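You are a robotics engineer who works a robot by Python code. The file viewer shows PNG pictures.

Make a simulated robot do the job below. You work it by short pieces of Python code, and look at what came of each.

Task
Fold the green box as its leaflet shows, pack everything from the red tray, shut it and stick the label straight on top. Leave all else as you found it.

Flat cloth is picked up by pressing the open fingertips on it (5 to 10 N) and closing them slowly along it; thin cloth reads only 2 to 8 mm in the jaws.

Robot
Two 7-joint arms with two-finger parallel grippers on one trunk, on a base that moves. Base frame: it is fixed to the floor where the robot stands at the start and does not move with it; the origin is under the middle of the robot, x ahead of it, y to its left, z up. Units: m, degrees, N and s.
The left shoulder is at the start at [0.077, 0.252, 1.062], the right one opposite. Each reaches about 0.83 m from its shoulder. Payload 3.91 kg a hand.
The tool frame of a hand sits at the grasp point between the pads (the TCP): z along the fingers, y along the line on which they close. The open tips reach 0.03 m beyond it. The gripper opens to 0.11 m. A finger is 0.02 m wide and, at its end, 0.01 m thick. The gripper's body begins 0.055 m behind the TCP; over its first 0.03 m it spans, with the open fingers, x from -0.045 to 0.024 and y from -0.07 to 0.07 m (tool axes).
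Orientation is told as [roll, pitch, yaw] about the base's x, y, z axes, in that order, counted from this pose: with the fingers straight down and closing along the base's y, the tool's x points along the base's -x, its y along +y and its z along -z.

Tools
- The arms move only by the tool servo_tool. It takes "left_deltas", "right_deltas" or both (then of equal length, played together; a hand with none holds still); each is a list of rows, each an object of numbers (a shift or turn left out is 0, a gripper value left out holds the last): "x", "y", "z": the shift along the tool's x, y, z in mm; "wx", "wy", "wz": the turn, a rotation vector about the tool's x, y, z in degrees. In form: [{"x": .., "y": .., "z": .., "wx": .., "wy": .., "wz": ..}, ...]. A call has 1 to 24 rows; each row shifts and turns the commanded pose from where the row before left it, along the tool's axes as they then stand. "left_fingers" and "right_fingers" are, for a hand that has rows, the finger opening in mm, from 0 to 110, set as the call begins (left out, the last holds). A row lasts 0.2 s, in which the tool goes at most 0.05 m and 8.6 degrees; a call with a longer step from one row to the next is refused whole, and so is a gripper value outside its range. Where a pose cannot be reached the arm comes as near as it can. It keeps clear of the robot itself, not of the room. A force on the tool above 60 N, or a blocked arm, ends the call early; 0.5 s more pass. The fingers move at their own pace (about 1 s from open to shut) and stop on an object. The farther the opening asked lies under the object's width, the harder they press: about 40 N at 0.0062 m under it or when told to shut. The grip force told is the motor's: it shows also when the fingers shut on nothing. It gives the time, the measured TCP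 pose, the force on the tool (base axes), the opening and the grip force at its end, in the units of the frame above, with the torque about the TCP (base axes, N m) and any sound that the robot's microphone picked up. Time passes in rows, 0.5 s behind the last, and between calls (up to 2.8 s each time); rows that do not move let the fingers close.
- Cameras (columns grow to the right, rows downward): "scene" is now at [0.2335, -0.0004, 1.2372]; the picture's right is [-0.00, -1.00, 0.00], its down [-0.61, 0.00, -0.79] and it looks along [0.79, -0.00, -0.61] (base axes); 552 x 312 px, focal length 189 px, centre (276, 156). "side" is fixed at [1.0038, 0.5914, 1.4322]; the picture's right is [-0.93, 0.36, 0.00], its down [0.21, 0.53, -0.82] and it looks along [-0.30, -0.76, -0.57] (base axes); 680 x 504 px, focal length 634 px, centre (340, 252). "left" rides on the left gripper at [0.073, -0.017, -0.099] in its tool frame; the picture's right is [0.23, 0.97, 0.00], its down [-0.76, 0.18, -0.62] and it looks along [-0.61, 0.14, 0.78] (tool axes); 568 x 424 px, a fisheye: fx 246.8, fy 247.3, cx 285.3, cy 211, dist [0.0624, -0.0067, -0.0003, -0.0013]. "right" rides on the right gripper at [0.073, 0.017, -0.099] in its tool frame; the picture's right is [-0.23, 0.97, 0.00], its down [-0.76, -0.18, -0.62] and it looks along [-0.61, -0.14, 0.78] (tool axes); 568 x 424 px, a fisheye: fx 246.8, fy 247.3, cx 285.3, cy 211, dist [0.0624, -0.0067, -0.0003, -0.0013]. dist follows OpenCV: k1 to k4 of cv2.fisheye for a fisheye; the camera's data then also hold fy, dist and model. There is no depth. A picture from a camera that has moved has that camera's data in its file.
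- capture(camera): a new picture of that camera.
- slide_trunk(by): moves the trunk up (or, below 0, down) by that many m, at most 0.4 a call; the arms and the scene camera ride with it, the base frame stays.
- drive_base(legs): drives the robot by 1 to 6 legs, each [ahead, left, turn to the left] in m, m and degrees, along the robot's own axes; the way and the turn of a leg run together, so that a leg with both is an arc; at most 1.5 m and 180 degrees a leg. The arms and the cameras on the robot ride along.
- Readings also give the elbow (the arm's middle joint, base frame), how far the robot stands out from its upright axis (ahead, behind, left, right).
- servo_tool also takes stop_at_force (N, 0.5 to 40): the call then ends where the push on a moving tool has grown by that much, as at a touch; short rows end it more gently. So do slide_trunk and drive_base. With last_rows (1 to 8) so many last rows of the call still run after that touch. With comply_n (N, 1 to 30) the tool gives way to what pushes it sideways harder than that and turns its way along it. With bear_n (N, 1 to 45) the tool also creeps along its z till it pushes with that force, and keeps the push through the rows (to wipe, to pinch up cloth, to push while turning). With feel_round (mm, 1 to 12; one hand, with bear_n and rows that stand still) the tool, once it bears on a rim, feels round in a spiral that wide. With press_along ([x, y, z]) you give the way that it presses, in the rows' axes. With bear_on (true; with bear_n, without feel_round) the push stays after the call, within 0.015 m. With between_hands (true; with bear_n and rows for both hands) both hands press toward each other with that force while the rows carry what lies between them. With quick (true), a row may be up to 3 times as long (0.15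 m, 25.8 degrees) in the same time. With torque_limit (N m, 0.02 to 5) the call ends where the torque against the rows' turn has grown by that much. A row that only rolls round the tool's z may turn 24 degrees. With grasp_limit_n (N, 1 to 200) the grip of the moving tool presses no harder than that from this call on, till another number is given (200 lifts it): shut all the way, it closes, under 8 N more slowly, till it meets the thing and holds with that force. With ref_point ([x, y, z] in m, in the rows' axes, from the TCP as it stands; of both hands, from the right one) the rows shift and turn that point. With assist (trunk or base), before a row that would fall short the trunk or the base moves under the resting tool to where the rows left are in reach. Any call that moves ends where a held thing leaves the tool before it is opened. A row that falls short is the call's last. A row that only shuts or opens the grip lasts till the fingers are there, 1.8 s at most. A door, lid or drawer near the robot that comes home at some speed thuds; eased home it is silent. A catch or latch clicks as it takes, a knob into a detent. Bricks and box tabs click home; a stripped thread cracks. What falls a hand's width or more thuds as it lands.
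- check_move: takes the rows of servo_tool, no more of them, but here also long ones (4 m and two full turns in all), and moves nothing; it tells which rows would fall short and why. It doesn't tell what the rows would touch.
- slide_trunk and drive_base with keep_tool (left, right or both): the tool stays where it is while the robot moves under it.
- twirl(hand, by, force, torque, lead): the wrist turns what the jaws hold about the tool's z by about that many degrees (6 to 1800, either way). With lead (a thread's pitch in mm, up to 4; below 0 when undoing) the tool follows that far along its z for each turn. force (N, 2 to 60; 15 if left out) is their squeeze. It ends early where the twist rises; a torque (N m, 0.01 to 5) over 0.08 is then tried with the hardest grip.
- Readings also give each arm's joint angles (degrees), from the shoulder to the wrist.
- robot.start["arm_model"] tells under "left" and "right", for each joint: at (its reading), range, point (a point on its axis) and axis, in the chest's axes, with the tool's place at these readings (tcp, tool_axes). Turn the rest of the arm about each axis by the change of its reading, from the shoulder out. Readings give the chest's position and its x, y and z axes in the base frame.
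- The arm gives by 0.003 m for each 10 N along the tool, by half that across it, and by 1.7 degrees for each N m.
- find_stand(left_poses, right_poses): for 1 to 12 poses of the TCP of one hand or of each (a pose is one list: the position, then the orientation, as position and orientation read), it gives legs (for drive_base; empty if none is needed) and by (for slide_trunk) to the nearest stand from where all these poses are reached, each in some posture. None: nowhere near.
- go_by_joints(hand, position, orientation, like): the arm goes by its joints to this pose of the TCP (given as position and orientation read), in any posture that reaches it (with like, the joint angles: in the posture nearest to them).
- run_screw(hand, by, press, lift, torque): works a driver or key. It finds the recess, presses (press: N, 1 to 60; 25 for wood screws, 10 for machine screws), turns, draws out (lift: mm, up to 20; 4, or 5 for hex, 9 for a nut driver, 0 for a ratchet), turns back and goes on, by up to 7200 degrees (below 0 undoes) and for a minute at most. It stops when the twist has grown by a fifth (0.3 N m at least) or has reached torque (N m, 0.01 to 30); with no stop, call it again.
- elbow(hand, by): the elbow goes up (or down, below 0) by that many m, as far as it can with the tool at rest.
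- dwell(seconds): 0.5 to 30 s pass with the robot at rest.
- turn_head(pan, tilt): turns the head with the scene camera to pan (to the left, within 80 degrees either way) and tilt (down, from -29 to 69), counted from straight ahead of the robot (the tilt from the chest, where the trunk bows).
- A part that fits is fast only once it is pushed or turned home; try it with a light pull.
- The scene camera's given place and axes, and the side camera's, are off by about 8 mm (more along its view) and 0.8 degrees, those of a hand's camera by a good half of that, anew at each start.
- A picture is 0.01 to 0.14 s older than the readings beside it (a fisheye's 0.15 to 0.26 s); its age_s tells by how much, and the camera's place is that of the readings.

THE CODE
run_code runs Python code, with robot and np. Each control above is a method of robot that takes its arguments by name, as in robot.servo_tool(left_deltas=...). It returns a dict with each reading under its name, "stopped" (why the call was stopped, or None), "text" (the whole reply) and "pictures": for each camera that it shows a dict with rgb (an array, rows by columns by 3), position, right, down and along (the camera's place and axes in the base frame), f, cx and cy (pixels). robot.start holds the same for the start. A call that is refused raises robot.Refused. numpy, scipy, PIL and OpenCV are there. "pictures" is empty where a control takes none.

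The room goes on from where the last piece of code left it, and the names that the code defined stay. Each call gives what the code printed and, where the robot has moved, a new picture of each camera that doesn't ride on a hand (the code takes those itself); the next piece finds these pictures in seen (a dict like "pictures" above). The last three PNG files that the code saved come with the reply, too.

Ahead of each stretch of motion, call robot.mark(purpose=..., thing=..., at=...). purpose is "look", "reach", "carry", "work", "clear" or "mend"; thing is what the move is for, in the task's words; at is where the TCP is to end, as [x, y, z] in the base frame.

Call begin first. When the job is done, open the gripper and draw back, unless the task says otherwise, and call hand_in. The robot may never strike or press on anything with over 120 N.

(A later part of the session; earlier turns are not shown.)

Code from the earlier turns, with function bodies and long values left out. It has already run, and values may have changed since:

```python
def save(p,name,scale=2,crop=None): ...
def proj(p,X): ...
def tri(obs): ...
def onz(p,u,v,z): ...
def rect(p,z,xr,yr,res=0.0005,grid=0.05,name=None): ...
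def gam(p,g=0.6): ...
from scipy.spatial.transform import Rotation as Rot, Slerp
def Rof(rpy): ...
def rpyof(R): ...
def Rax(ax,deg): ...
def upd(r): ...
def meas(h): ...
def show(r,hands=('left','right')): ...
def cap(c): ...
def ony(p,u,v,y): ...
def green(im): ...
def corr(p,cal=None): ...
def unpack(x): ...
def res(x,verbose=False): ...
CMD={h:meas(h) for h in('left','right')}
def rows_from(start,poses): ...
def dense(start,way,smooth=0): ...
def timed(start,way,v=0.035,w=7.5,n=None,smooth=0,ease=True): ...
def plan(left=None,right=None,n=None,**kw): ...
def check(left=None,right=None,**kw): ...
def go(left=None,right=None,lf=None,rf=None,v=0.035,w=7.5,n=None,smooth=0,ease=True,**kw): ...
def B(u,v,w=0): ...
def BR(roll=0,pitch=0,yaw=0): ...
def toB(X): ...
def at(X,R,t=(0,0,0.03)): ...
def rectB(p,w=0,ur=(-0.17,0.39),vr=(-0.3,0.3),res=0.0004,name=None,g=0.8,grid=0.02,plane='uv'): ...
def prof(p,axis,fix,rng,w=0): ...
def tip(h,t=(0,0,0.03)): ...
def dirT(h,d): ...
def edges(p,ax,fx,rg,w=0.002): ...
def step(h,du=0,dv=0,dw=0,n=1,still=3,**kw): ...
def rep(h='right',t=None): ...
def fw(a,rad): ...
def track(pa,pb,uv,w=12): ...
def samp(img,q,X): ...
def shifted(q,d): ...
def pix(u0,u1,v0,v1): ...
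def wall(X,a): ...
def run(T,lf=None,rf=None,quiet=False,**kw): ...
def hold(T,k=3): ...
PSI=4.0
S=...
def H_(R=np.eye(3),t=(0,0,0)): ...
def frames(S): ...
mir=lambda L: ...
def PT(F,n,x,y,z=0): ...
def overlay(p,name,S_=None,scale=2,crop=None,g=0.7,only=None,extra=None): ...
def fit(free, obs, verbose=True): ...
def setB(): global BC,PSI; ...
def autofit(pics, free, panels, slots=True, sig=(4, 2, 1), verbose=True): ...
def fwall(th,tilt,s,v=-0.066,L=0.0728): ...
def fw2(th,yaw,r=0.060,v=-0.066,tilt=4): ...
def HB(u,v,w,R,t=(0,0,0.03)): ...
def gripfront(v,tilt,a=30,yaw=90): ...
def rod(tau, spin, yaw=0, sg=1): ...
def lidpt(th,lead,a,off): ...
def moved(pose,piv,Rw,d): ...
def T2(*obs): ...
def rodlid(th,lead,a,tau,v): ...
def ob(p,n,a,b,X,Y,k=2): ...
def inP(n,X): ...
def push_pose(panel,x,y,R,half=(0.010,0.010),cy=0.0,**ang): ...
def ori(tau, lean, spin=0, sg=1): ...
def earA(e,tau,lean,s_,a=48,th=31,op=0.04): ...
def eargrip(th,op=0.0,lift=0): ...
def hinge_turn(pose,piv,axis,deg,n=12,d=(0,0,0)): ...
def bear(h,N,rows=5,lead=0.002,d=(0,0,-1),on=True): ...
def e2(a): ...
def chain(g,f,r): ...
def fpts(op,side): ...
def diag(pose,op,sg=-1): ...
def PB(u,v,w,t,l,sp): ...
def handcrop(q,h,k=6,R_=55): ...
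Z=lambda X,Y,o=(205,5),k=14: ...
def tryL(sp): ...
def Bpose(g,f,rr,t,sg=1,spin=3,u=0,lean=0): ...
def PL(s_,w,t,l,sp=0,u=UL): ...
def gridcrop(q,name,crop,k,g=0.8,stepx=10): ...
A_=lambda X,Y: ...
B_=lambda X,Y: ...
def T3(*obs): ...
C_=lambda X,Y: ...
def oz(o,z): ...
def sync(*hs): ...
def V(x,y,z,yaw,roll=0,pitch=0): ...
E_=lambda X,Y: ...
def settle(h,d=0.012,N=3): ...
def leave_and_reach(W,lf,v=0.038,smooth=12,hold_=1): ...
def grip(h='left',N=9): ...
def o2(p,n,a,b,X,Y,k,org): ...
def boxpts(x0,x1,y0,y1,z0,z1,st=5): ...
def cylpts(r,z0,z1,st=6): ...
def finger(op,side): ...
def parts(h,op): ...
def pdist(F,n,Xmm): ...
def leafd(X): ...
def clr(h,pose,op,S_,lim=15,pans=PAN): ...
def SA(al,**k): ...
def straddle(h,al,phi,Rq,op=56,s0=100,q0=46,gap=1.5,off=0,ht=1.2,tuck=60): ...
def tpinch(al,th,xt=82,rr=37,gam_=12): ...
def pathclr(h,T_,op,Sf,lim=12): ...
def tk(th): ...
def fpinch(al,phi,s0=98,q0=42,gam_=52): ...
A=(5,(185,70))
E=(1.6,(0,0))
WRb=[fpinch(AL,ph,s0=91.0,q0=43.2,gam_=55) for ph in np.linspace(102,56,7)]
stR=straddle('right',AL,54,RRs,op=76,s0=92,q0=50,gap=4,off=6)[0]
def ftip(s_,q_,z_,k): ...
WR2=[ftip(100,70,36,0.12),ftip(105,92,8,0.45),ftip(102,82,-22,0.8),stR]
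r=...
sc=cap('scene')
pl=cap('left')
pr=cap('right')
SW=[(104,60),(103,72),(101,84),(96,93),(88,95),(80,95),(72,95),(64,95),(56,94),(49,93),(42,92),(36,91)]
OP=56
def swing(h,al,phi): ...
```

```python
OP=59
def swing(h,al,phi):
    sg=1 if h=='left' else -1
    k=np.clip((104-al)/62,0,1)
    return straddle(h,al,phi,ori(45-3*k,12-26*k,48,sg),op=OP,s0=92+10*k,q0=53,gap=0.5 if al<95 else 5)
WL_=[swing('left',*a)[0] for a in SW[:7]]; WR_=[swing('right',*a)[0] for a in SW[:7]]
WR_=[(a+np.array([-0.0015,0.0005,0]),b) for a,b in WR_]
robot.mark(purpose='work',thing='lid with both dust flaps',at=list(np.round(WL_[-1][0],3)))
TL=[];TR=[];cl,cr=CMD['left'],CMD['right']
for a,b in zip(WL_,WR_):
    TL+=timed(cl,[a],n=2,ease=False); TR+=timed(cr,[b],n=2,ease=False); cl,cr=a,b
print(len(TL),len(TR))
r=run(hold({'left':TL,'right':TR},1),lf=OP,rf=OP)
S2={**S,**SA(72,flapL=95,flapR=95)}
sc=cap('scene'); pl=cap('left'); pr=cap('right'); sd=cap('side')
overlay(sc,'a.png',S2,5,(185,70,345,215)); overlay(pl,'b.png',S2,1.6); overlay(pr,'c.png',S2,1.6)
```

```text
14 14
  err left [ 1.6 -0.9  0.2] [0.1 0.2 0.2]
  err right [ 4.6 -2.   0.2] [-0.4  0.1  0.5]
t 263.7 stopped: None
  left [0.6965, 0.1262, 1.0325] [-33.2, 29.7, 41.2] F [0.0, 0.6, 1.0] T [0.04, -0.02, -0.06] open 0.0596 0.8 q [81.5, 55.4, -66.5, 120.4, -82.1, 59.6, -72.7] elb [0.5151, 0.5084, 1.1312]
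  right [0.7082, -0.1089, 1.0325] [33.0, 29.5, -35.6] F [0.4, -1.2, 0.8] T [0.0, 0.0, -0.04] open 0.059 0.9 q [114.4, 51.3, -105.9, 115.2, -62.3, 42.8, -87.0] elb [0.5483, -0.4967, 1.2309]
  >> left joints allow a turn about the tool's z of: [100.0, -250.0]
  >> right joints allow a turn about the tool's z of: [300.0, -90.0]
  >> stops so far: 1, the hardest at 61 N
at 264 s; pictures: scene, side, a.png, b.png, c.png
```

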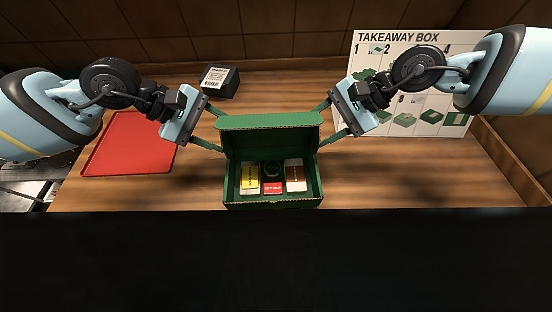

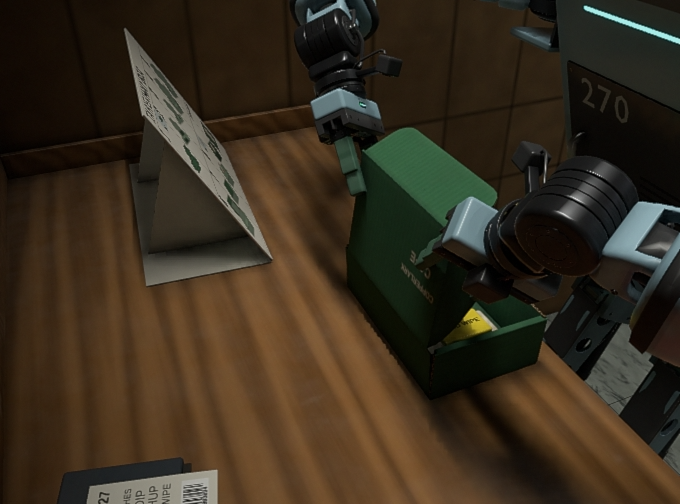

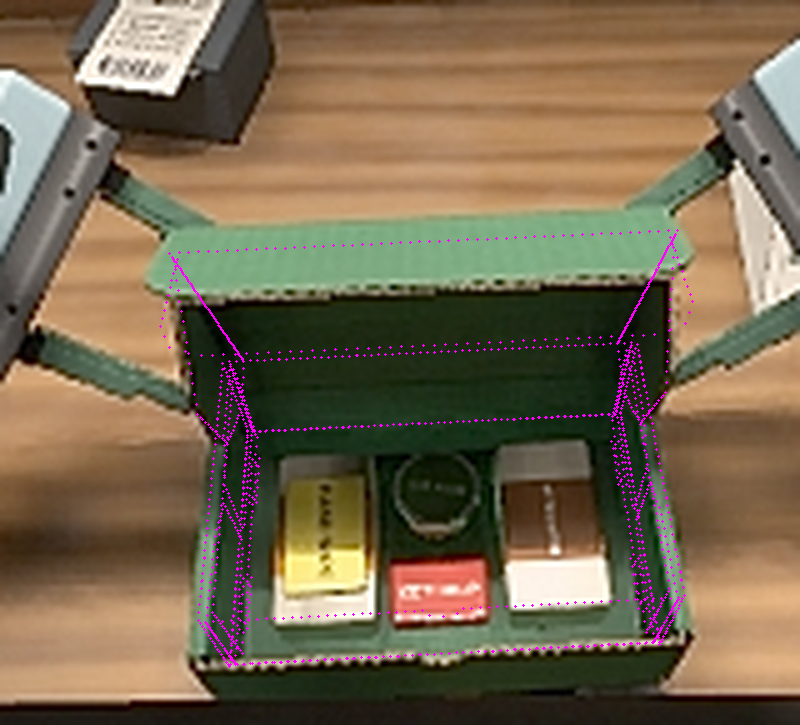

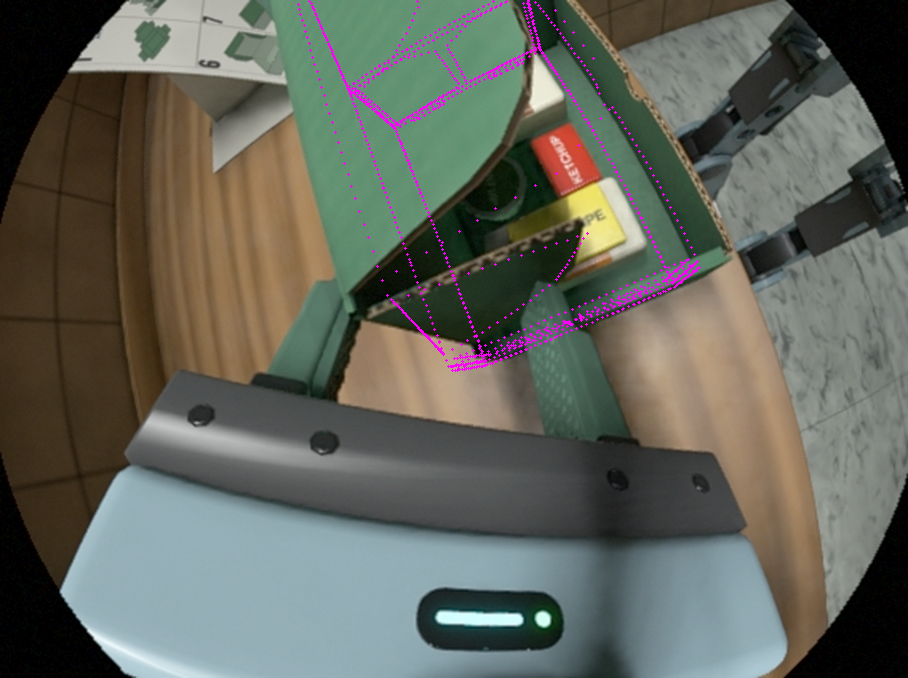

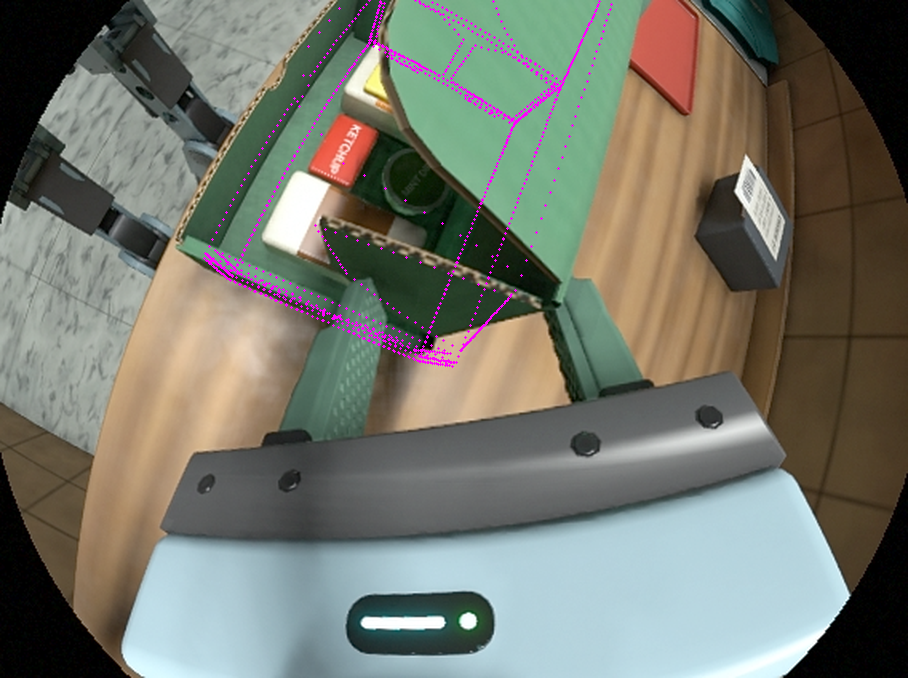

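```python
S.update(SA(82,flapL=95,flapR=95)); S['x']-=0.02
obs=[o2(pl,'lid',-108.7,149,351,316,*E),o2(pl,'flapL',121,64.3,583,226,*E),o2(pl,'front',120,73,732,254,*E),
 o2(pr,'flapR',-121,64.3,322,219,*E),o2(pr,'front',-120,73,177,243,*E),o2(pr,'lid',108.7,149,559,307,*E),
 o2(sc,'tuck',0,66.5,418,288,*A),o2(sc,'front',120,73,191,660,*A),o2(sc,'front',-120,73,692,635,*A),o2(sc,'lid',-108.7,149,172,229,*A),o2(sc,'lid',108.7,149,668,208,*A),
 ob(sd,'lid',108.7,149,364,152,1),ob(sd,'base',77,121,432,398,1),ob(sd,'front',120,73,547,315,1),ob(sd,'base',77,-121,347,284,1)]
fit(['x','y','psi','back','lid','tuck','flapL','flapR'],obs); setB(); AL=180-S['back']-S['lid']; print(AL)
overlay(sd,'a.png',S,3,(300,110,580,420)); overlay(pr,'b.png',S,1.6); overlay(pl,'c.png',S,1.6)
F=frames(S)
for h,sg,fl in (('left',1,'flapL'),('right',-1,'flapR')):
    pp,RR=meas(h)
    X=pp*1000+finger(OP,sg)@RR.T; d=pdist(F,fl,X); print(h,'front',d.min().round(1),inP(fl,X[d.argmin()]/1000))
    X=pp*1000+finger(OP,-sg)@RR.T; d=pdist(F,'lid',X); print(h,'rear',d.min().round(1),inP('lid',X[d.argmin()]/1000))
```

```text
{'x': np.float64(0.6477), 'y': np.float64(0.0084), 'psi': np.float64(2.7847), 'back': np.float64(82.2729), 'lid': np.float64(16.4769), 'tuck': np.float64(57.8889), 'flapL': np.float64(94.6472), 'flapR': np.float64(93.2532)} res [-0.3 -2.2 -0.5  0.3  1.  -0.8  0.5  0.3 -2.9  0.6  0.5 -3.3  1.2 -0.1  0.5  1.  -0.   0.3 -1.2  0.3  1.1 -0.4 -3.2 -0.2 -2.4  1.7 -0.8  2.8 -0.5
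  1.8]
81.25026455547982
left front 0.0 [85.3 45.5 -0. ]
left rear 0.2 [-75.  108.   -0.2]
right front 2.6 [-86.7  46.5  -2.6]
right rear 0.3 [ 79.7 107.8  -0.3]
at 264 s; pictures: a.png, b.png, c.png
```

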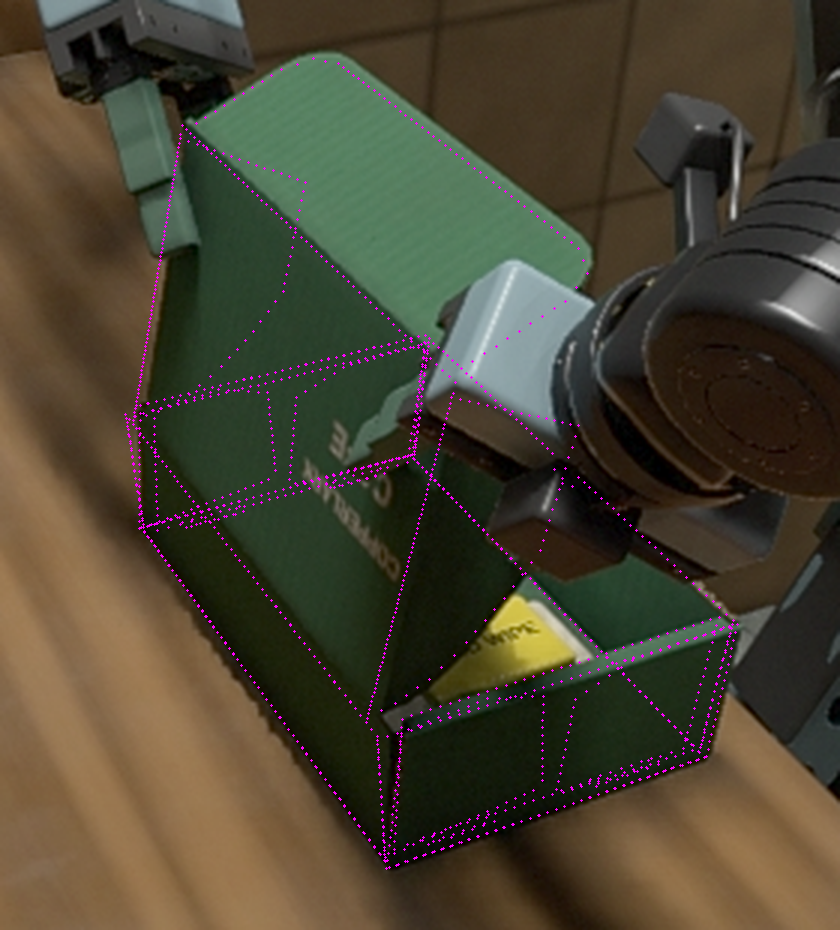

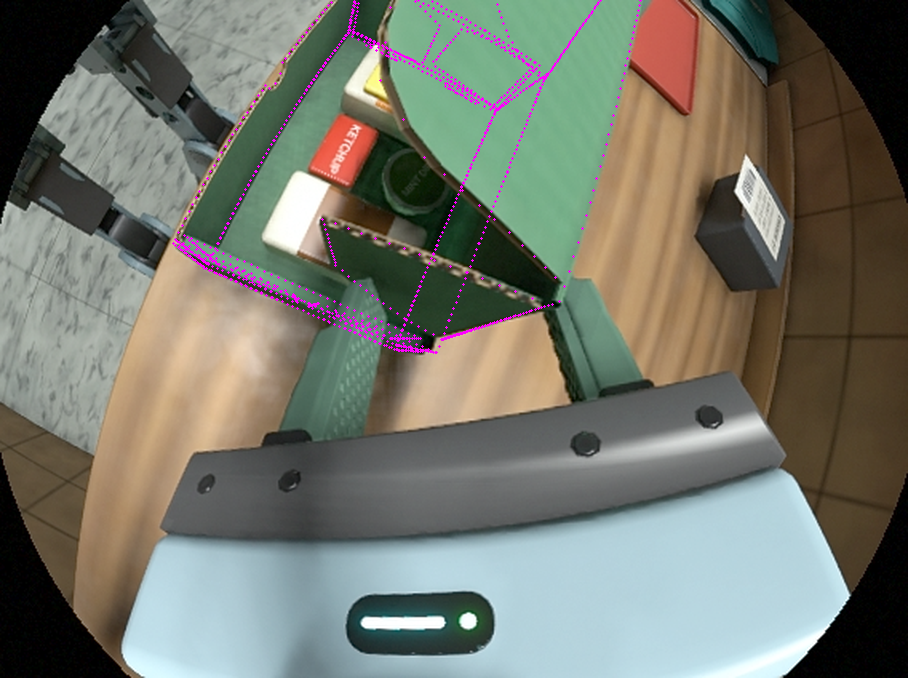

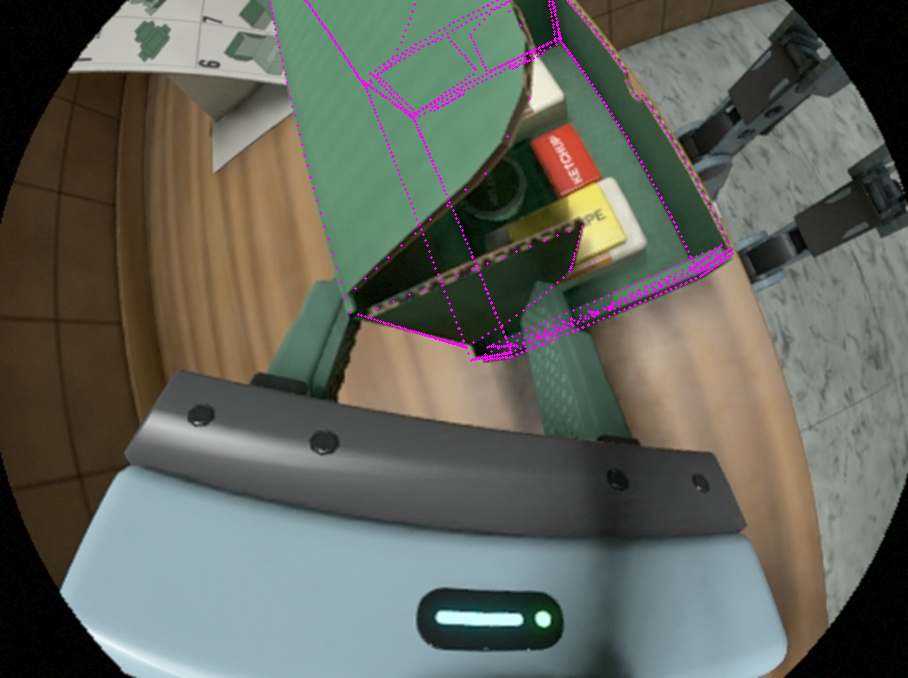

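```python
S['back']=86.5
obs2=obs+[o2(sd,'lid',-108.7,0,382,718,3,(300,110)),o2(pr,'lid',108.7,0,433,336,*E),o2(pl,'lid',-108.7,0,476,345,*E)]
fit(['x','y','psi','back','lid','tuck','flapL','flapR'],obs2); setB(); AL=180-S['back']-S['lid']; print(AL)
def swing(h,al,phi,s0):
    sg=1 if h=='left' else -1
    k=np.clip((AL-al)/(AL-46),0,1)
    return straddle(h,al,phi,ori(43.5,-1.4-17*k,48,sg),op=OP,s0=s0,q0=53,gap=0)
e={h:CMD[h][0]-swing(h,AL,95,86)[0][0] for h in ('left','right')}; print({h:(v*1000).round(1) for h,v in e.items()})
SW2=[(76,95,83),(71,95.5,81),(66,95.5,79.5),(61,95.5,78.5)]; SW3=[(56,95,77.5),(51,94.5,76.5),(46,94,76)]
for a in SW2+SW3:
    ps,q,g,rb=swing('left',*a); print(a,round(q,1),np.round(rb),clr('left',ps,OP,SA(a[0],flapL=a[1],flapR=a[1]),14))
off={'left':np.array([-0.001,0.0005,0]),'right':np.array([-0.003,0.0015,0])}
def SWp(h,L): return [(lambda p_:(p_[0]+off[h],p_[1]))(swing(h,*a)[0]) for a in L]
rc=check(left=SWp('left',SW2+SW3),right=SWp('right',SW2+SW3))
if 'every row' in rc['text']:
    robot.mark(purpose='work',thing='lid with both dust flaps',at=list(np.round(SWp('left',SW2)[-1][0],3)))
    r=run(plan(left=SWp('left',SW2),right=SWp('right',SW2),v=0.007))
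    S2={**S,**SA(61,flapL=95,flapR=95)}
    sc=cap('scene'); pl=cap('left'); pr=cap('right'); sd=cap('side')
    overlay(sd,'a.png',S2,3,(300,110,580,420)); overlay(pl,'b.png',S2,1.6); overlay(pr,'c.png',S2,1.6)
```

```text
{'x': np.float64(0.6475), 'y': np.float64(0.0084), 'psi': np.float64(2.834), 'back': np.float64(85.6812), 'lid': np.float64(11.311), 'tuck': np.float64(60.4174), 'flapL': np.float64(94.0956), 'flapR': np.float64(92.5068)} res [-2.  -2.1  2.  -1.2  1.3 -0.9 -1.8 -1.  -2.9  0.5  2.7 -3.6  1.2 -0.1  0.5  1.1 -0.   0.3 -1.4 -0.1  1.1 -0.8 -3.3 -0.9 -2.1  1.8 -0.7  2.8 -0.4
  1.8 -1.7  0.1  1.7  0.5 -2.1 -0.2]
83.00777651574928
{'left': array([-1.1, -1.6, -2.2]), 'right': array([-4. , -0.5, -2.2])}
(76, 95, 83) 46.5 [106. -28.] {'f+:flapL': 1.2, 'f-:lid': 1.2, 'f-:flapL': 6.5}
(71, 95.5, 81) 47.4 [101. -30.] {'f+:flapL': 1.2, 'f-:lid': 1.2, 'f-:flapL': 8.1}
(66, 95.5, 79.5) 48.2 [ 96. -30.] {'f+:flapL': 1.2, 'f-:lid': 1.2, 'f-:flapL': 9.5}
(61, 95.5, 78.5) 48.8 [ 93. -30.] {'f+:flapL': 1.2, 'f-:lid': 1.2, 'f-:flapL': 10.9}
(56, 95, 77.5) 49.4 [ 89. -30.] {'f+:flapL': 1.2, 'f-:lid': 1.2, 'f-:flapL': 12.0}
(51, 94.5, 76.5) 49.8 [ 85. -30.] {'f+:flapL': 1.2, 'f-:lid': 1.2, 'f-:flapL': 13.0}
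(46, 94, 76) 50.2 [ 82. -30.] {'f+:flapL': 1.2, 'f+:topL': 7.3, 'f+:outL': 7.3, 'f-:lid': 1.2, 'f-:flapL': 13.9}
every row is in reach
  err left [-0.  -0.5 -0.5] [-0.3 -0.1  0.2]
  err right [ 2.7 -2.2  0.5] [-0.7 -0.1  0.5]
t 265.7 stopped: None
  left [0.6636, 0.1264, 1.0035] [-40.5, 21.7, 38.3] F [1.9, 1.8, 3.5] T [-0.07, -0.03, 0.02] open 0.0597 1.4 q [75.4, 60.6, -68.6, 131.2, -98.8, 50.0, -69.1] elb [0.4813, 0.5274, 1.1226]
  right [0.6759, -0.1079, 1.0045] [39.6, 21.1, -32.3] F [0.9, -0.9, -1.3] T [-0.04, -0.02, 0.0] open 0.059 1.2 q [114.2, 54.8, -112.0, 125.8, -83.1, 31.5, -77.7] elb [0.5359, -0.5054, 1.2255]
  >> left joints allow a turn about the tool's z of: [100.0, -240.0]
  >> right joints allow a turn about the tool's z of: [290.0, -90.0]
  >> stops so far: 1, the hardest at 61 N
at 266 s; pictures: scene, side, a.png, b.png, c.png
```

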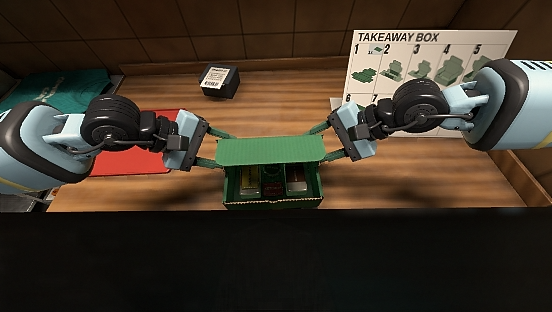

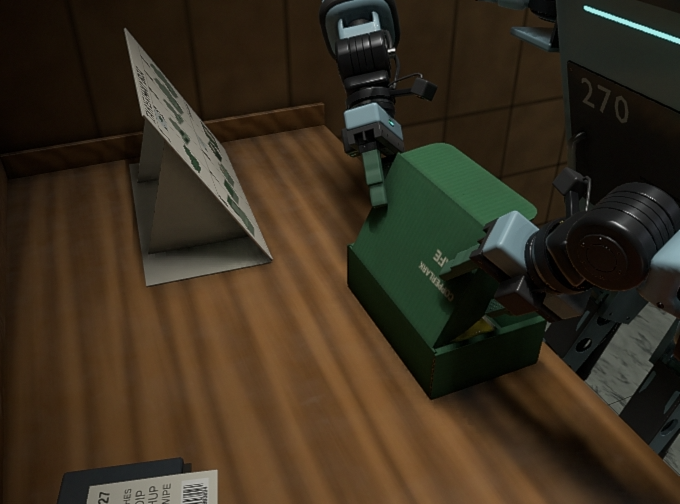

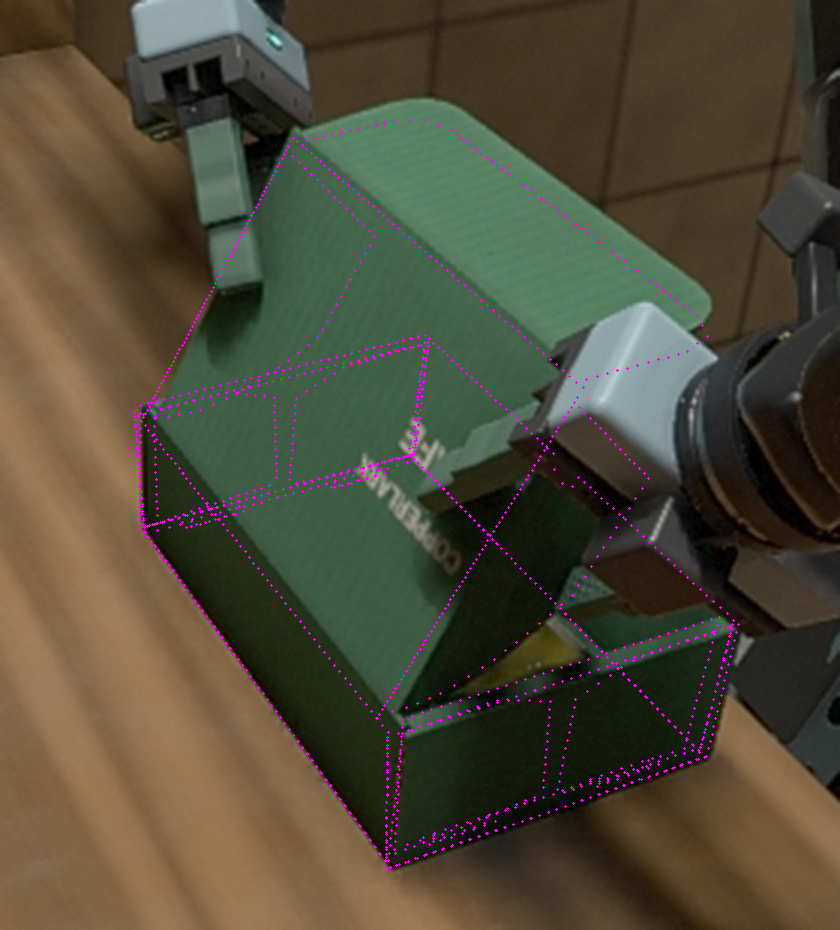

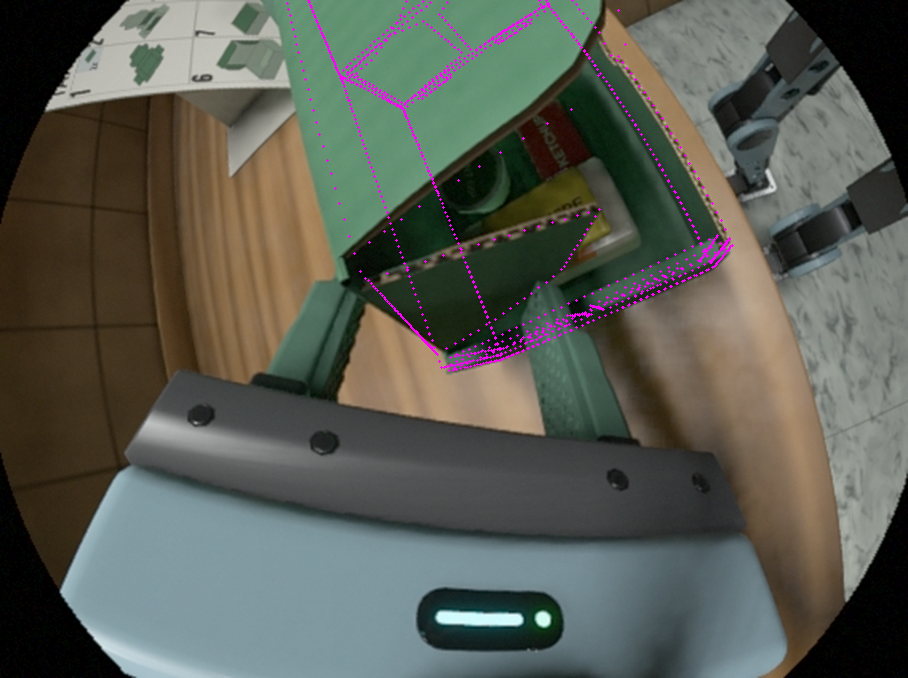

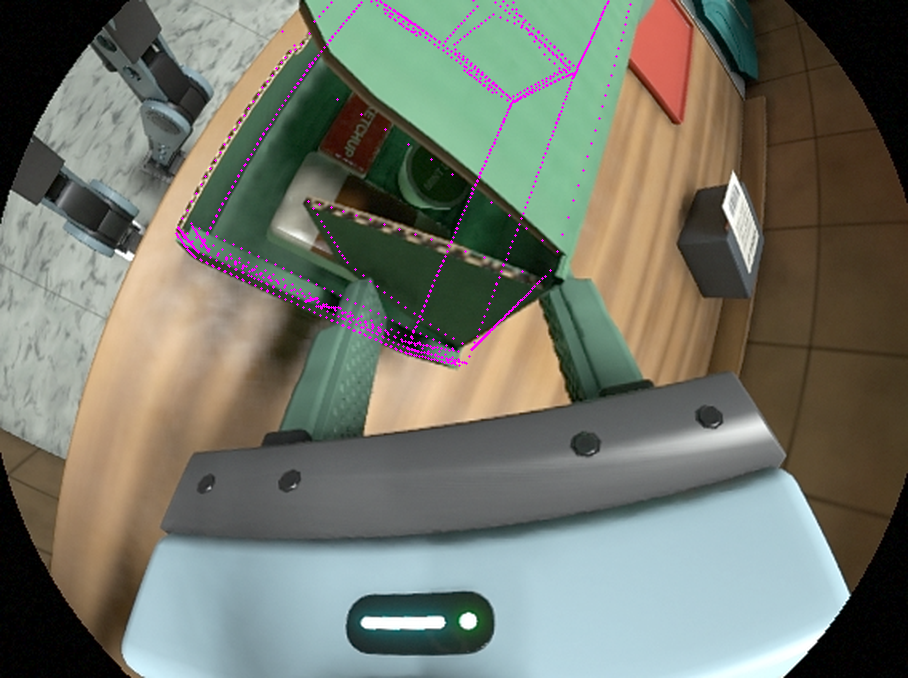

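```python
S['back']=89.3
SW3=[(58,95,79),(54,95,78.5),(50,94.5,78),(46,94,77.5)]
a=SWp('left',SW3); b=SWp('right',SW3); print((a[0][0]-CMD['left'][0])*1000)
rc=check(left=a,right=b)
if 'every row' in rc['text']:
    robot.mark(purpose='work',thing='lid with both dust flaps',at=list(np.round(a[-1][0],3)))
    r=run(hold(plan(left=a,right=b,v=0.006),2))
    S2={**S,**SA(46,flapL=93,flapR=93,tuck=57)}
    sc=cap('scene'); pl=cap('left'); pr=cap('right'); sd=cap('side')
    overlay(sd,'a.png',S2,3,(300,110,580,420)); save(gam(pl,0.7),'b.png',1.6); save(gam(pr,0.7),'c.png',1.6)
```

```text
[-8.2398 -0.0088 -3.3377]
every row is in reach
  err left [ 2.   0.2 -0. ] [ 0.1 -0.1  0.4]
  err right [ 2.6 -2.5  1.3] [-0.4 -0.1  0.2]
t 267.4 stopped: None
  left [0.6475, 0.1274, 0.9824] [-44.3, 15.8, 37.3] F [0.2, 0.6, 2.2] T [-0.08, -0.02, -0.02] open 0.0597 1.3 q [72.2, 63.1, -72.0, 136.6, -113.3, 45.0, -64.8] elb [0.4672, 0.5353, 1.115]
  right [0.6577, -0.1103, 0.9837] [44.0, 15.6, -31.1] F [1.1, 0.2, 0.1] T [0.0, -0.02, -0.04] open 0.0591 0.8 q [113.1, 57.0, -116.2, 131.7, -105.3, 25.9, -64.7] elb [0.5218, -0.5162, 1.2174]
  >> left joints allow a turn about the tool's z of: [110.0, -280.0]
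  >> right joints allow a turn about the tool's z of: [240.0, -160.0]
  >> stops so far: 1, the hardest at 61 N
at 267 s; pictures: scene, side, a.png, b.png, c.png
```

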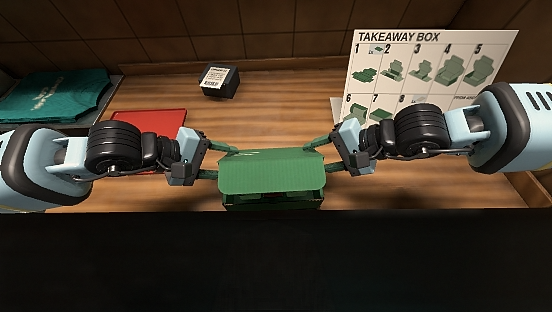

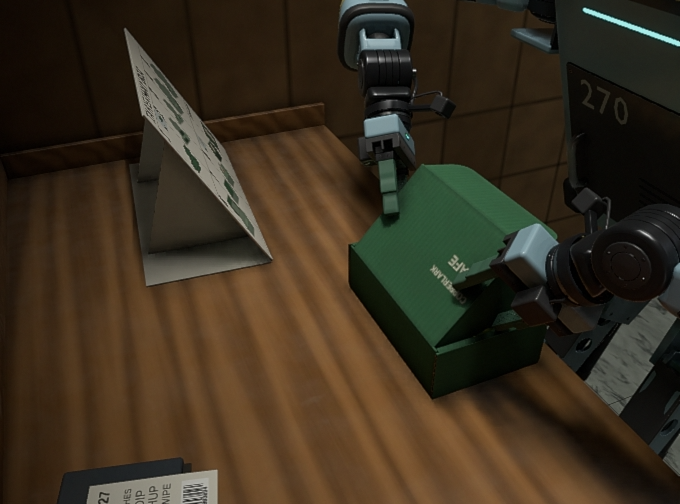

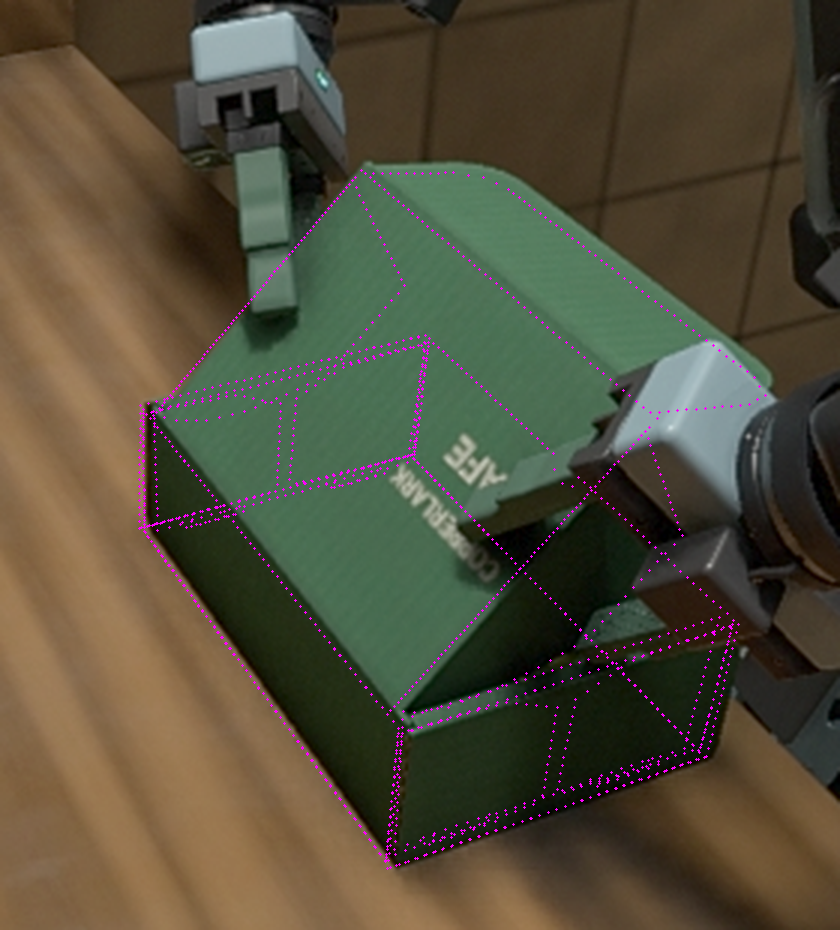

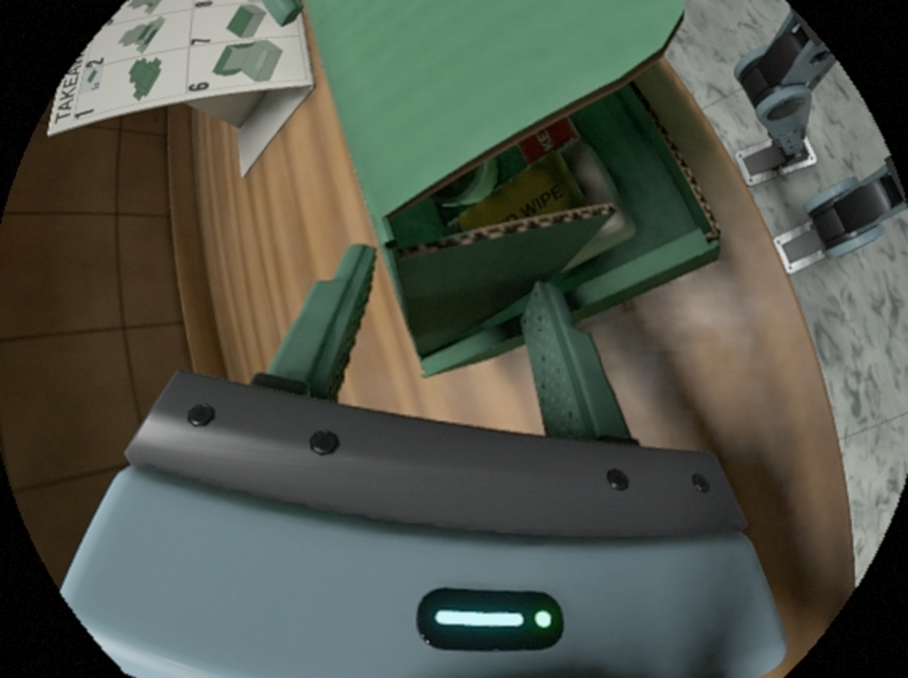

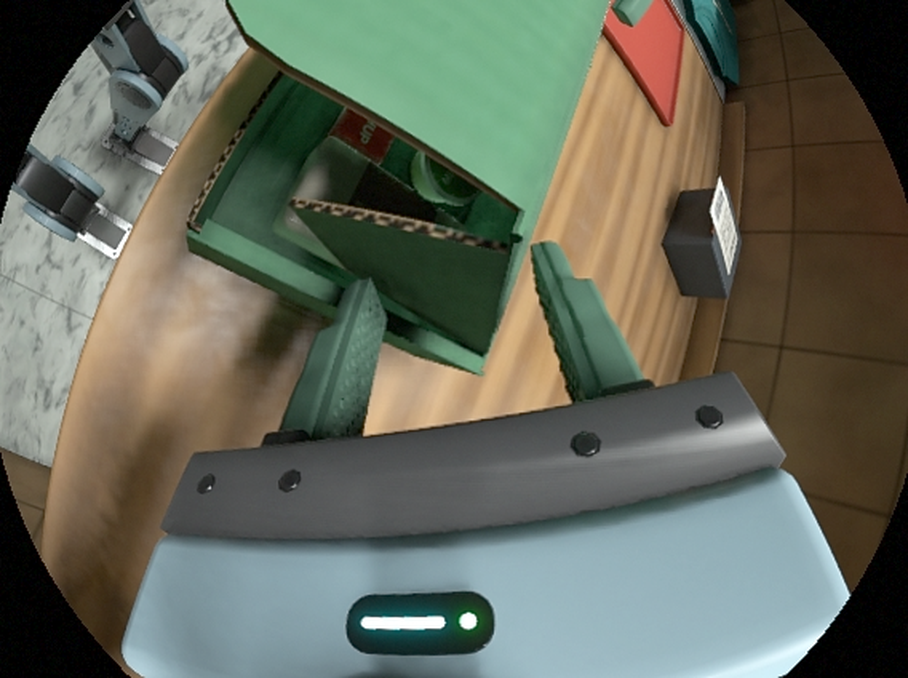

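```python
S.update(SA(46.5,flapL=88,flapR=88,tuck=57))
Pf=np.vstack([finger(0,1),finger(0,-1)]); Ptip=Pf[Pf[:,2]>9.9]
def sup(P_,d): x=P_@d; w=np.exp((x-x.max())/0.7); c=(w[:,None]*P_).sum(0)/w.sum(); return c+d*(x.max()-c@d)
def touch(panel,S_,xl,yl,Rq,P_=Ptip,off=0,ht=1.2):
    F=frames({**S,**S_}); n_=F[panel][:3,2]; a=sup(P_@Rq.T,n_)
    return ((PT(F,panel,xl,yl)*1000-n_*(ht+off)-a)/1000,Rq)
TS=[(44,57,50),(39,75,50),(35,90,50),(32,102,50),(27,104,48),(22,101,40)]
sh=np.array([0.322,0.252,1.21]); res=[]
for tau in (25,35,45,55,65):
  for lean in (-25,-15,-5):
    for spin in (-20,0,20,40,60,90):
        Rq=ori(tau,lean,spin,1); m=99; dmin=9; xw=9
        for al,th,rr in (TS[0],TS[3],TS[4],TS[5]):
            S_=SA(al,tuck=th); ps=touch('tuck',S_,-30,rr,Rq); F=frames({**S,**S_})
            P_=parts('left',0)
            up=np.vstack([Pf[Pf[:,2]<-5][::3],P_['body'][::2],P_['cam'][::3]]); X=ps[0]*1000+up@Rq.T
            m=min([m]+[pdist(F,n,X).min() for n in ('lid','tuck','topL','front')])
            X=ps[0]*1000+Ptip@Rq.T; m=min(m,pdist(F,'front',X).min()+2)
            wr=ps[0]-Rq[:,2]*0.225; dmin=min(dmin,np.linalg.norm(wr-sh)); xw=min(xw,wr[0])
        res.append((round(m,1),round(dmin,3),round(xw,3),tau,lean,spin))
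for a in sorted([a for a in res if a[1]>0.225],reverse=True)[:14]: print(a)
pp,RR=meas('left'); print(np.linalg.norm(pp-RR[:,2]*0.225-sh))
```

```text
(np.float64(10.1), np.float64(0.248), np.float64(0.535), 25, -5, 0)
(np.float64(10.0), np.float64(0.246), np.float64(0.537), 25, -5, 20)
(np.float64(9.2), np.float64(0.245), np.float64(0.537), 25, -5, 40)
(np.float64(9.0), np.float64(0.248), np.float64(0.538), 25, -5, -20)
(np.float64(7.9), np.float64(0.247), np.float64(0.537), 25, -5, 60)
(np.float64(7.7), np.float64(0.231), np.float64(0.536), 35, -5, 20)
(np.float64(7.0), np.float64(0.248), np.float64(0.536), 25, -5, 90)
(np.float64(7.0), np.float64(0.235), np.float64(0.537), 35, -5, 60)
(np.float64(6.7), np.float64(0.234), np.float64(0.537), 35, -5, 40)
(np.float64(6.2), np.float64(0.235), np.float64(0.538), 35, -5, -20)
(np.float64(5.2), np.float64(0.229), np.float64(0.535), 35, -5, 0)
(np.float64(1.8), np.float64(0.229), np.float64(0.535), 35, -5, 90)
(np.float64(0.7), np.float64(0.227), np.float64(0.537), 45, -5, 60)
(np.float64(0.6), np.float64(0.231), np.float64(0.539), 65, -5, 0)
0.2762444953102253
at 267 s; pictures: none, as the robot has not moved
```

```python
for o in [(25,-5,25),(18,-7,25),(20,0,25)]:
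    Rq=ori(*o,1); Wt=[touch('tuck',SA(al,tuck=th),-30,rr,Rq) for al,th,rr in TS]
    print(o,[clr('left',ps,0,SA(al,tuck=th),12) for ps,(al,th,rr) in zip(Wt,TS)])
    check(left=[HB(-60,150,200,Rq)]+Wt)
```

```text
(25, -5, 25) [{'f+:tuck': 1.2, 'f-:tuck': 4.4}, {'f+:tuck': 1.2, 'f-:tuck': 2.3}, {'f+:tuck': 2.0, 'f-:tuck': 1.2}, {'f+:tuck': 3.4, 'f-:tuck': 1.2}, {'f+:tuck': 4.0, 'f-:tuck': 1.2, 'body:lid': 9.8, 'body:tuck': 11.3}, {'f+:tuck': 4.2, 'f+:front': 7.7, 'f-:lid': 10.3, 'f-:tuck': 1.2}]
left hand would fall short: row 1, 2, 3, 4 (row 1: joint 4 at its end (1 is at the shoulder); short by 0.043 m and 9.0 degrees; another posture of the arm reaches the last pose; with assist the robot looks for a place from which the rows are in reach)
(18, -7, 25) [{'f+:tuck': 1.2, 'f-:tuck': 3.5}, {'f+:tuck': 1.2, 'f-:tuck': 1.6}, {'f+:tuck': 2.5, 'f-:tuck': 1.2}, {'f+:tuck': 3.7, 'f-:tuck': 1.2}, {'f+:tuck': 4.2, 'f-:tuck': 1.2}, {'f+:tuck': 4.4, 'f+:front': 9.6, 'f-:lid': 11.7, 'f-:tuck': 1.2}]
left hand would fall short: row 1, 2 (row 1: joint 4 at its end (1 is at the shoulder); short by 0.053 m and 13.0 degrees; another posture of the arm reaches the last pose; with assist the robot looks for a place from which the rows are in reach)
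(20, 0, 25) [{'f+:tuck': 1.2, 'f-:tuck': 3.3}, {'f+:tuck': 1.2, 'f-:tuck': 1.2}, {'f+:tuck': 2.9, 'f-:tuck': 1.2}, {'f+:tuck': 4.1, 'f-:tuck': 1.2}, {'f+:tuck': 4.6, 'f-:lid': 10.3, 'f-:tuck': 1.2}, {'f+:tuck': 4.8, 'f+:front': 8.0, 'f-:lid': 7.2, 'f-:tuck': 1.2, 'f-:front': 11.6}]
every row is in reach
at 267 s; pictures: scene, side
```

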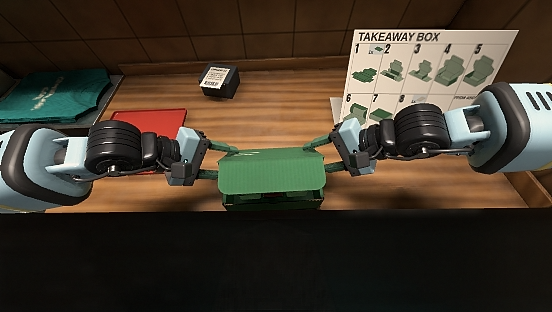

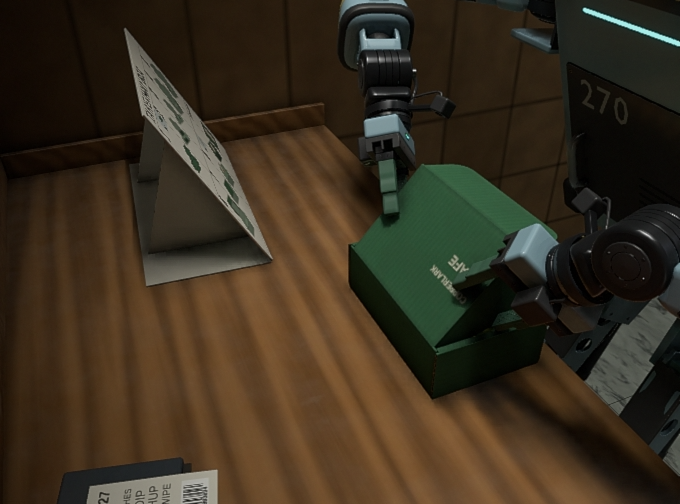

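```python
Prear=finger(OP,1); Prear=Prear[Prear[:,2]>9.9]   # right hand: the + finger is the rear one
def rlid(al,s_,x_,Rq,off=0): 
    p_=touch('lid',SA(al),x_,s_,Rq,Prear,off=off); return (p_[0]+np.array([-0.002,0.001,-0.0005]),p_[1])
Ra=CMD['right'][1]; Rb=ori(18,0,12,-1); slr=Slerp([0,1],Rot.from_matrix([Ra,Rb]))
print((rlid(46,82,79,Ra)[0]-CMD['right'][0])*1000)
TRa=[rlid(46,82,79-3*k,slr(k).as_matrix()) for k in np.linspace(0.1,1,10)]
pathclr('right',TRa[::3],OP,{},10)
TS=[(45,57,51),(43,68,51),(41,80,51),(39,92,51),(36,103,51),(32,105,50),(27,104,47),(22,101,40)]
RT=[ori(20-2*k,3-8*k,25,1) for k in np.linspace(0,1,len(TS))]
Wt=[touch('tuck',SA(al,tuck=th),-28,rr,Rq) for (al,th,rr),Rq in zip(TS,RT)]
Wr=[rlid(al,82-0.35*(46-al),76,Rb) for al,_,_ in TS]
for ps,pr_,(al,th,rr) in zip(Wt,Wr,TS): print(al,th,clr('left',ps,0,SA(al,tuck=th),10),clr('right',pr_,OP,SA(al,tuck=th),14))
c0=CMD['left']; Rz=Rax([0,0,1],PSI)
L1=(c0[0]+Rz@np.array([0.004,0.032,0.022]),c0[1])
L2=HB(-25,150,205,ori(27,2,32,1)); L2b=HB(-55,95,215,ori(22,4,27,1))
L3=touch('tuck',SA(46,tuck=57),-28,51,RT[0],off=9)
TLa=timed(c0,[L1,L2,L2b],v=0.03,smooth=10); print(len(TLa)); pathclr('left',TLa,OP,{},14)
print('closing'); pathclr('left',timed(L2b,[L3],v=0.02),30,{},14)
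check(left=[L1,L2,L2b,L3]+Wt,right=[TRa[4],TRa[-1],TRa[-1],TRa[-1]]+Wr)
```

```text
[ 2.0097 -0.4537 -1.5467]
   right 0 [ 12. -98. 110.] {'f+:lid': 0.2, 'f-:flapR': 0.0}
   right 1 [  15. -101.  114.] {'f+:lid': 0.0, 'f-:flapR': 7.8}
   right 2 [  19. -104.  118.] {'f+:lid': 0.1}
   right 3 [  23. -105.  122.] {'f+:lid': 0.4}
45 57 {'f+:tuck': 1.2, 'f-:tuck': 3.1} {'f+:lid': 0.4}
43 68 {'f+:tuck': 1.2, 'f-:tuck': 2.0} {'f+:lid': 0.4}
41 80 {'f+:tuck': 1.6, 'f-:tuck': 1.2} {'f+:lid': 0.5}
39 92 {'f+:tuck': 2.7, 'f-:tuck': 1.2} {'f+:lid': 0.4}
36 103 {'f+:tuck': 3.8, 'f-:tuck': 1.2} {'f+:lid': 0.3}
32 105 {'f+:tuck': 4.2, 'f-:tuck': 1.2} {'f+:lid': 0.3}
27 104 {'f+:tuck': 4.4, 'f-:tuck': 1.2} {'f+:lid': 0.1}
22 101 {'f+:tuck': 4.5, 'f+:front': 9.5, 'f-:tuck': 1.2} {'f+:lid': 0.0}
8
   left 0 [ 12. 109. 118.] {'f+:flapL': 7.8, 'f-:lid': 6.0, 'f-:flapL': 13.4}
closing
   left 3 [-75.  41. 194.] {'f+:tuck': 13.2}
   left 4 [-81.  26. 188.] {'f+:tuck': 8.4}
   left 5 [-83.  18. 185.] {'f+:tuck': 6.0}
every row is in reach
at 267 s; pictures: scene, side
```

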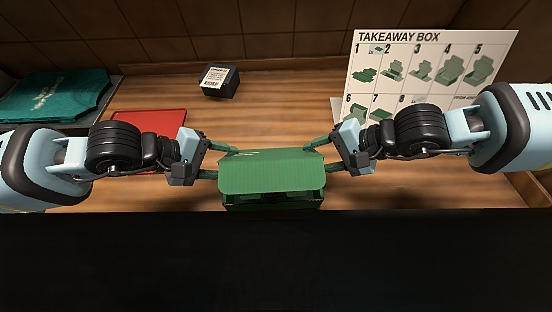

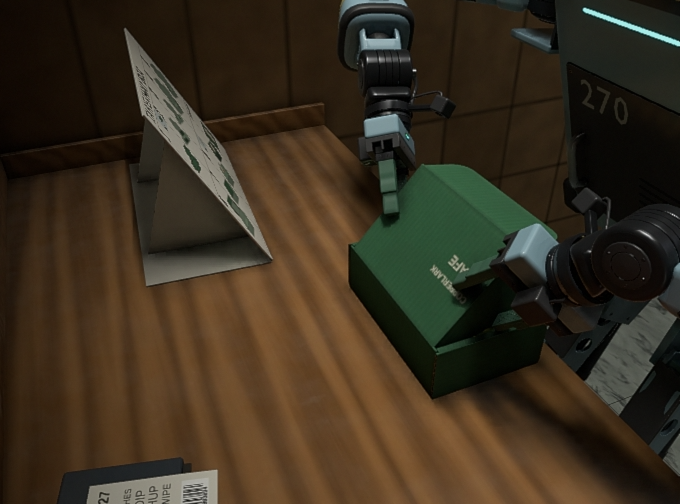

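```python
robot.mark(purpose='reach',thing="the lid's tuck",at=list(np.round(L3[0],3)))
n=max(len(TLa),9)
r=run({'left':timed(c0,[L1,L2,L2b],n=n,smooth=10),'right':timed(CMD['right'],TRa,n=n)})
if not r['stopped'] and np.linalg.norm(r['left_contact_force'])<4:
    r=go(left=[L3],v=0.02,lf=0)
sc=cap('scene'); pl=cap('left'); pr=cap('right'); sd=cap('side')
overlay(sd,'a.png',S,3,(300,110,580,420)); overlay(pl,'b.png',S,1.6); overlay(pr,'c.png',S,1.6)
```

```text
err left [ 0.6 -0.4  0.2] [0.  0.  0.3]
  err right [ 3.3 -1.5  1.5] [-0.9  0.1  0.5]
t 269.7 stopped: None
  left [0.5899, 0.1115, 1.0939] [-18.0, 13.4, 28.8] F [0.3, -0.2, -0.9] T [0.02, 0.03, 0.0] open 0.0595 0.0 q [99.2, 47.4, -67.9, 136.4, -79.5, 82.8, -60.1] elb [0.5642, 0.4786, 1.1859]
  right [0.6793, -0.1061, 1.0033] [16.7, 3.6, -8.2] F [0.1, 0.2, 0.9] T [0.0, 0.03, -0.06] open 0.0585 0.1 q [125.2, 38.7, -115.5, 119.4, -78.9, 54.7, -97.0] elb [0.5841, -0.4404, 1.2812]
  >> left joints allow a turn about the tool's z of: [110.0, -230.0]
  >> right joints allow a turn about the tool's z of: [290.0, -70.0]
  >> stops so far: 1, the hardest at 61 N
  err left [ 0.7  0.6 -1. ] [0.1 0.3 0.2]
t 271.4 stopped: None
  left [0.565, 0.0333, 1.0629] [-16.8, 11.3, 26.9] F [-0.1, 0.5, 1.1] T [0.02, 0.01, -0.03] open 0.0 30.6 q [98.9, 30.3, -75.0, 135.8, -91.0, 82.9, -46.9] elb [0.6181, 0.3964, 1.1727]
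  >> left joints allow a turn about the tool's z of: [120.0, -220.0]
  >> stops so far: 1, the hardest at 61 N
at 271 s; pictures: scene, side, a.png, b.png, c.png
```

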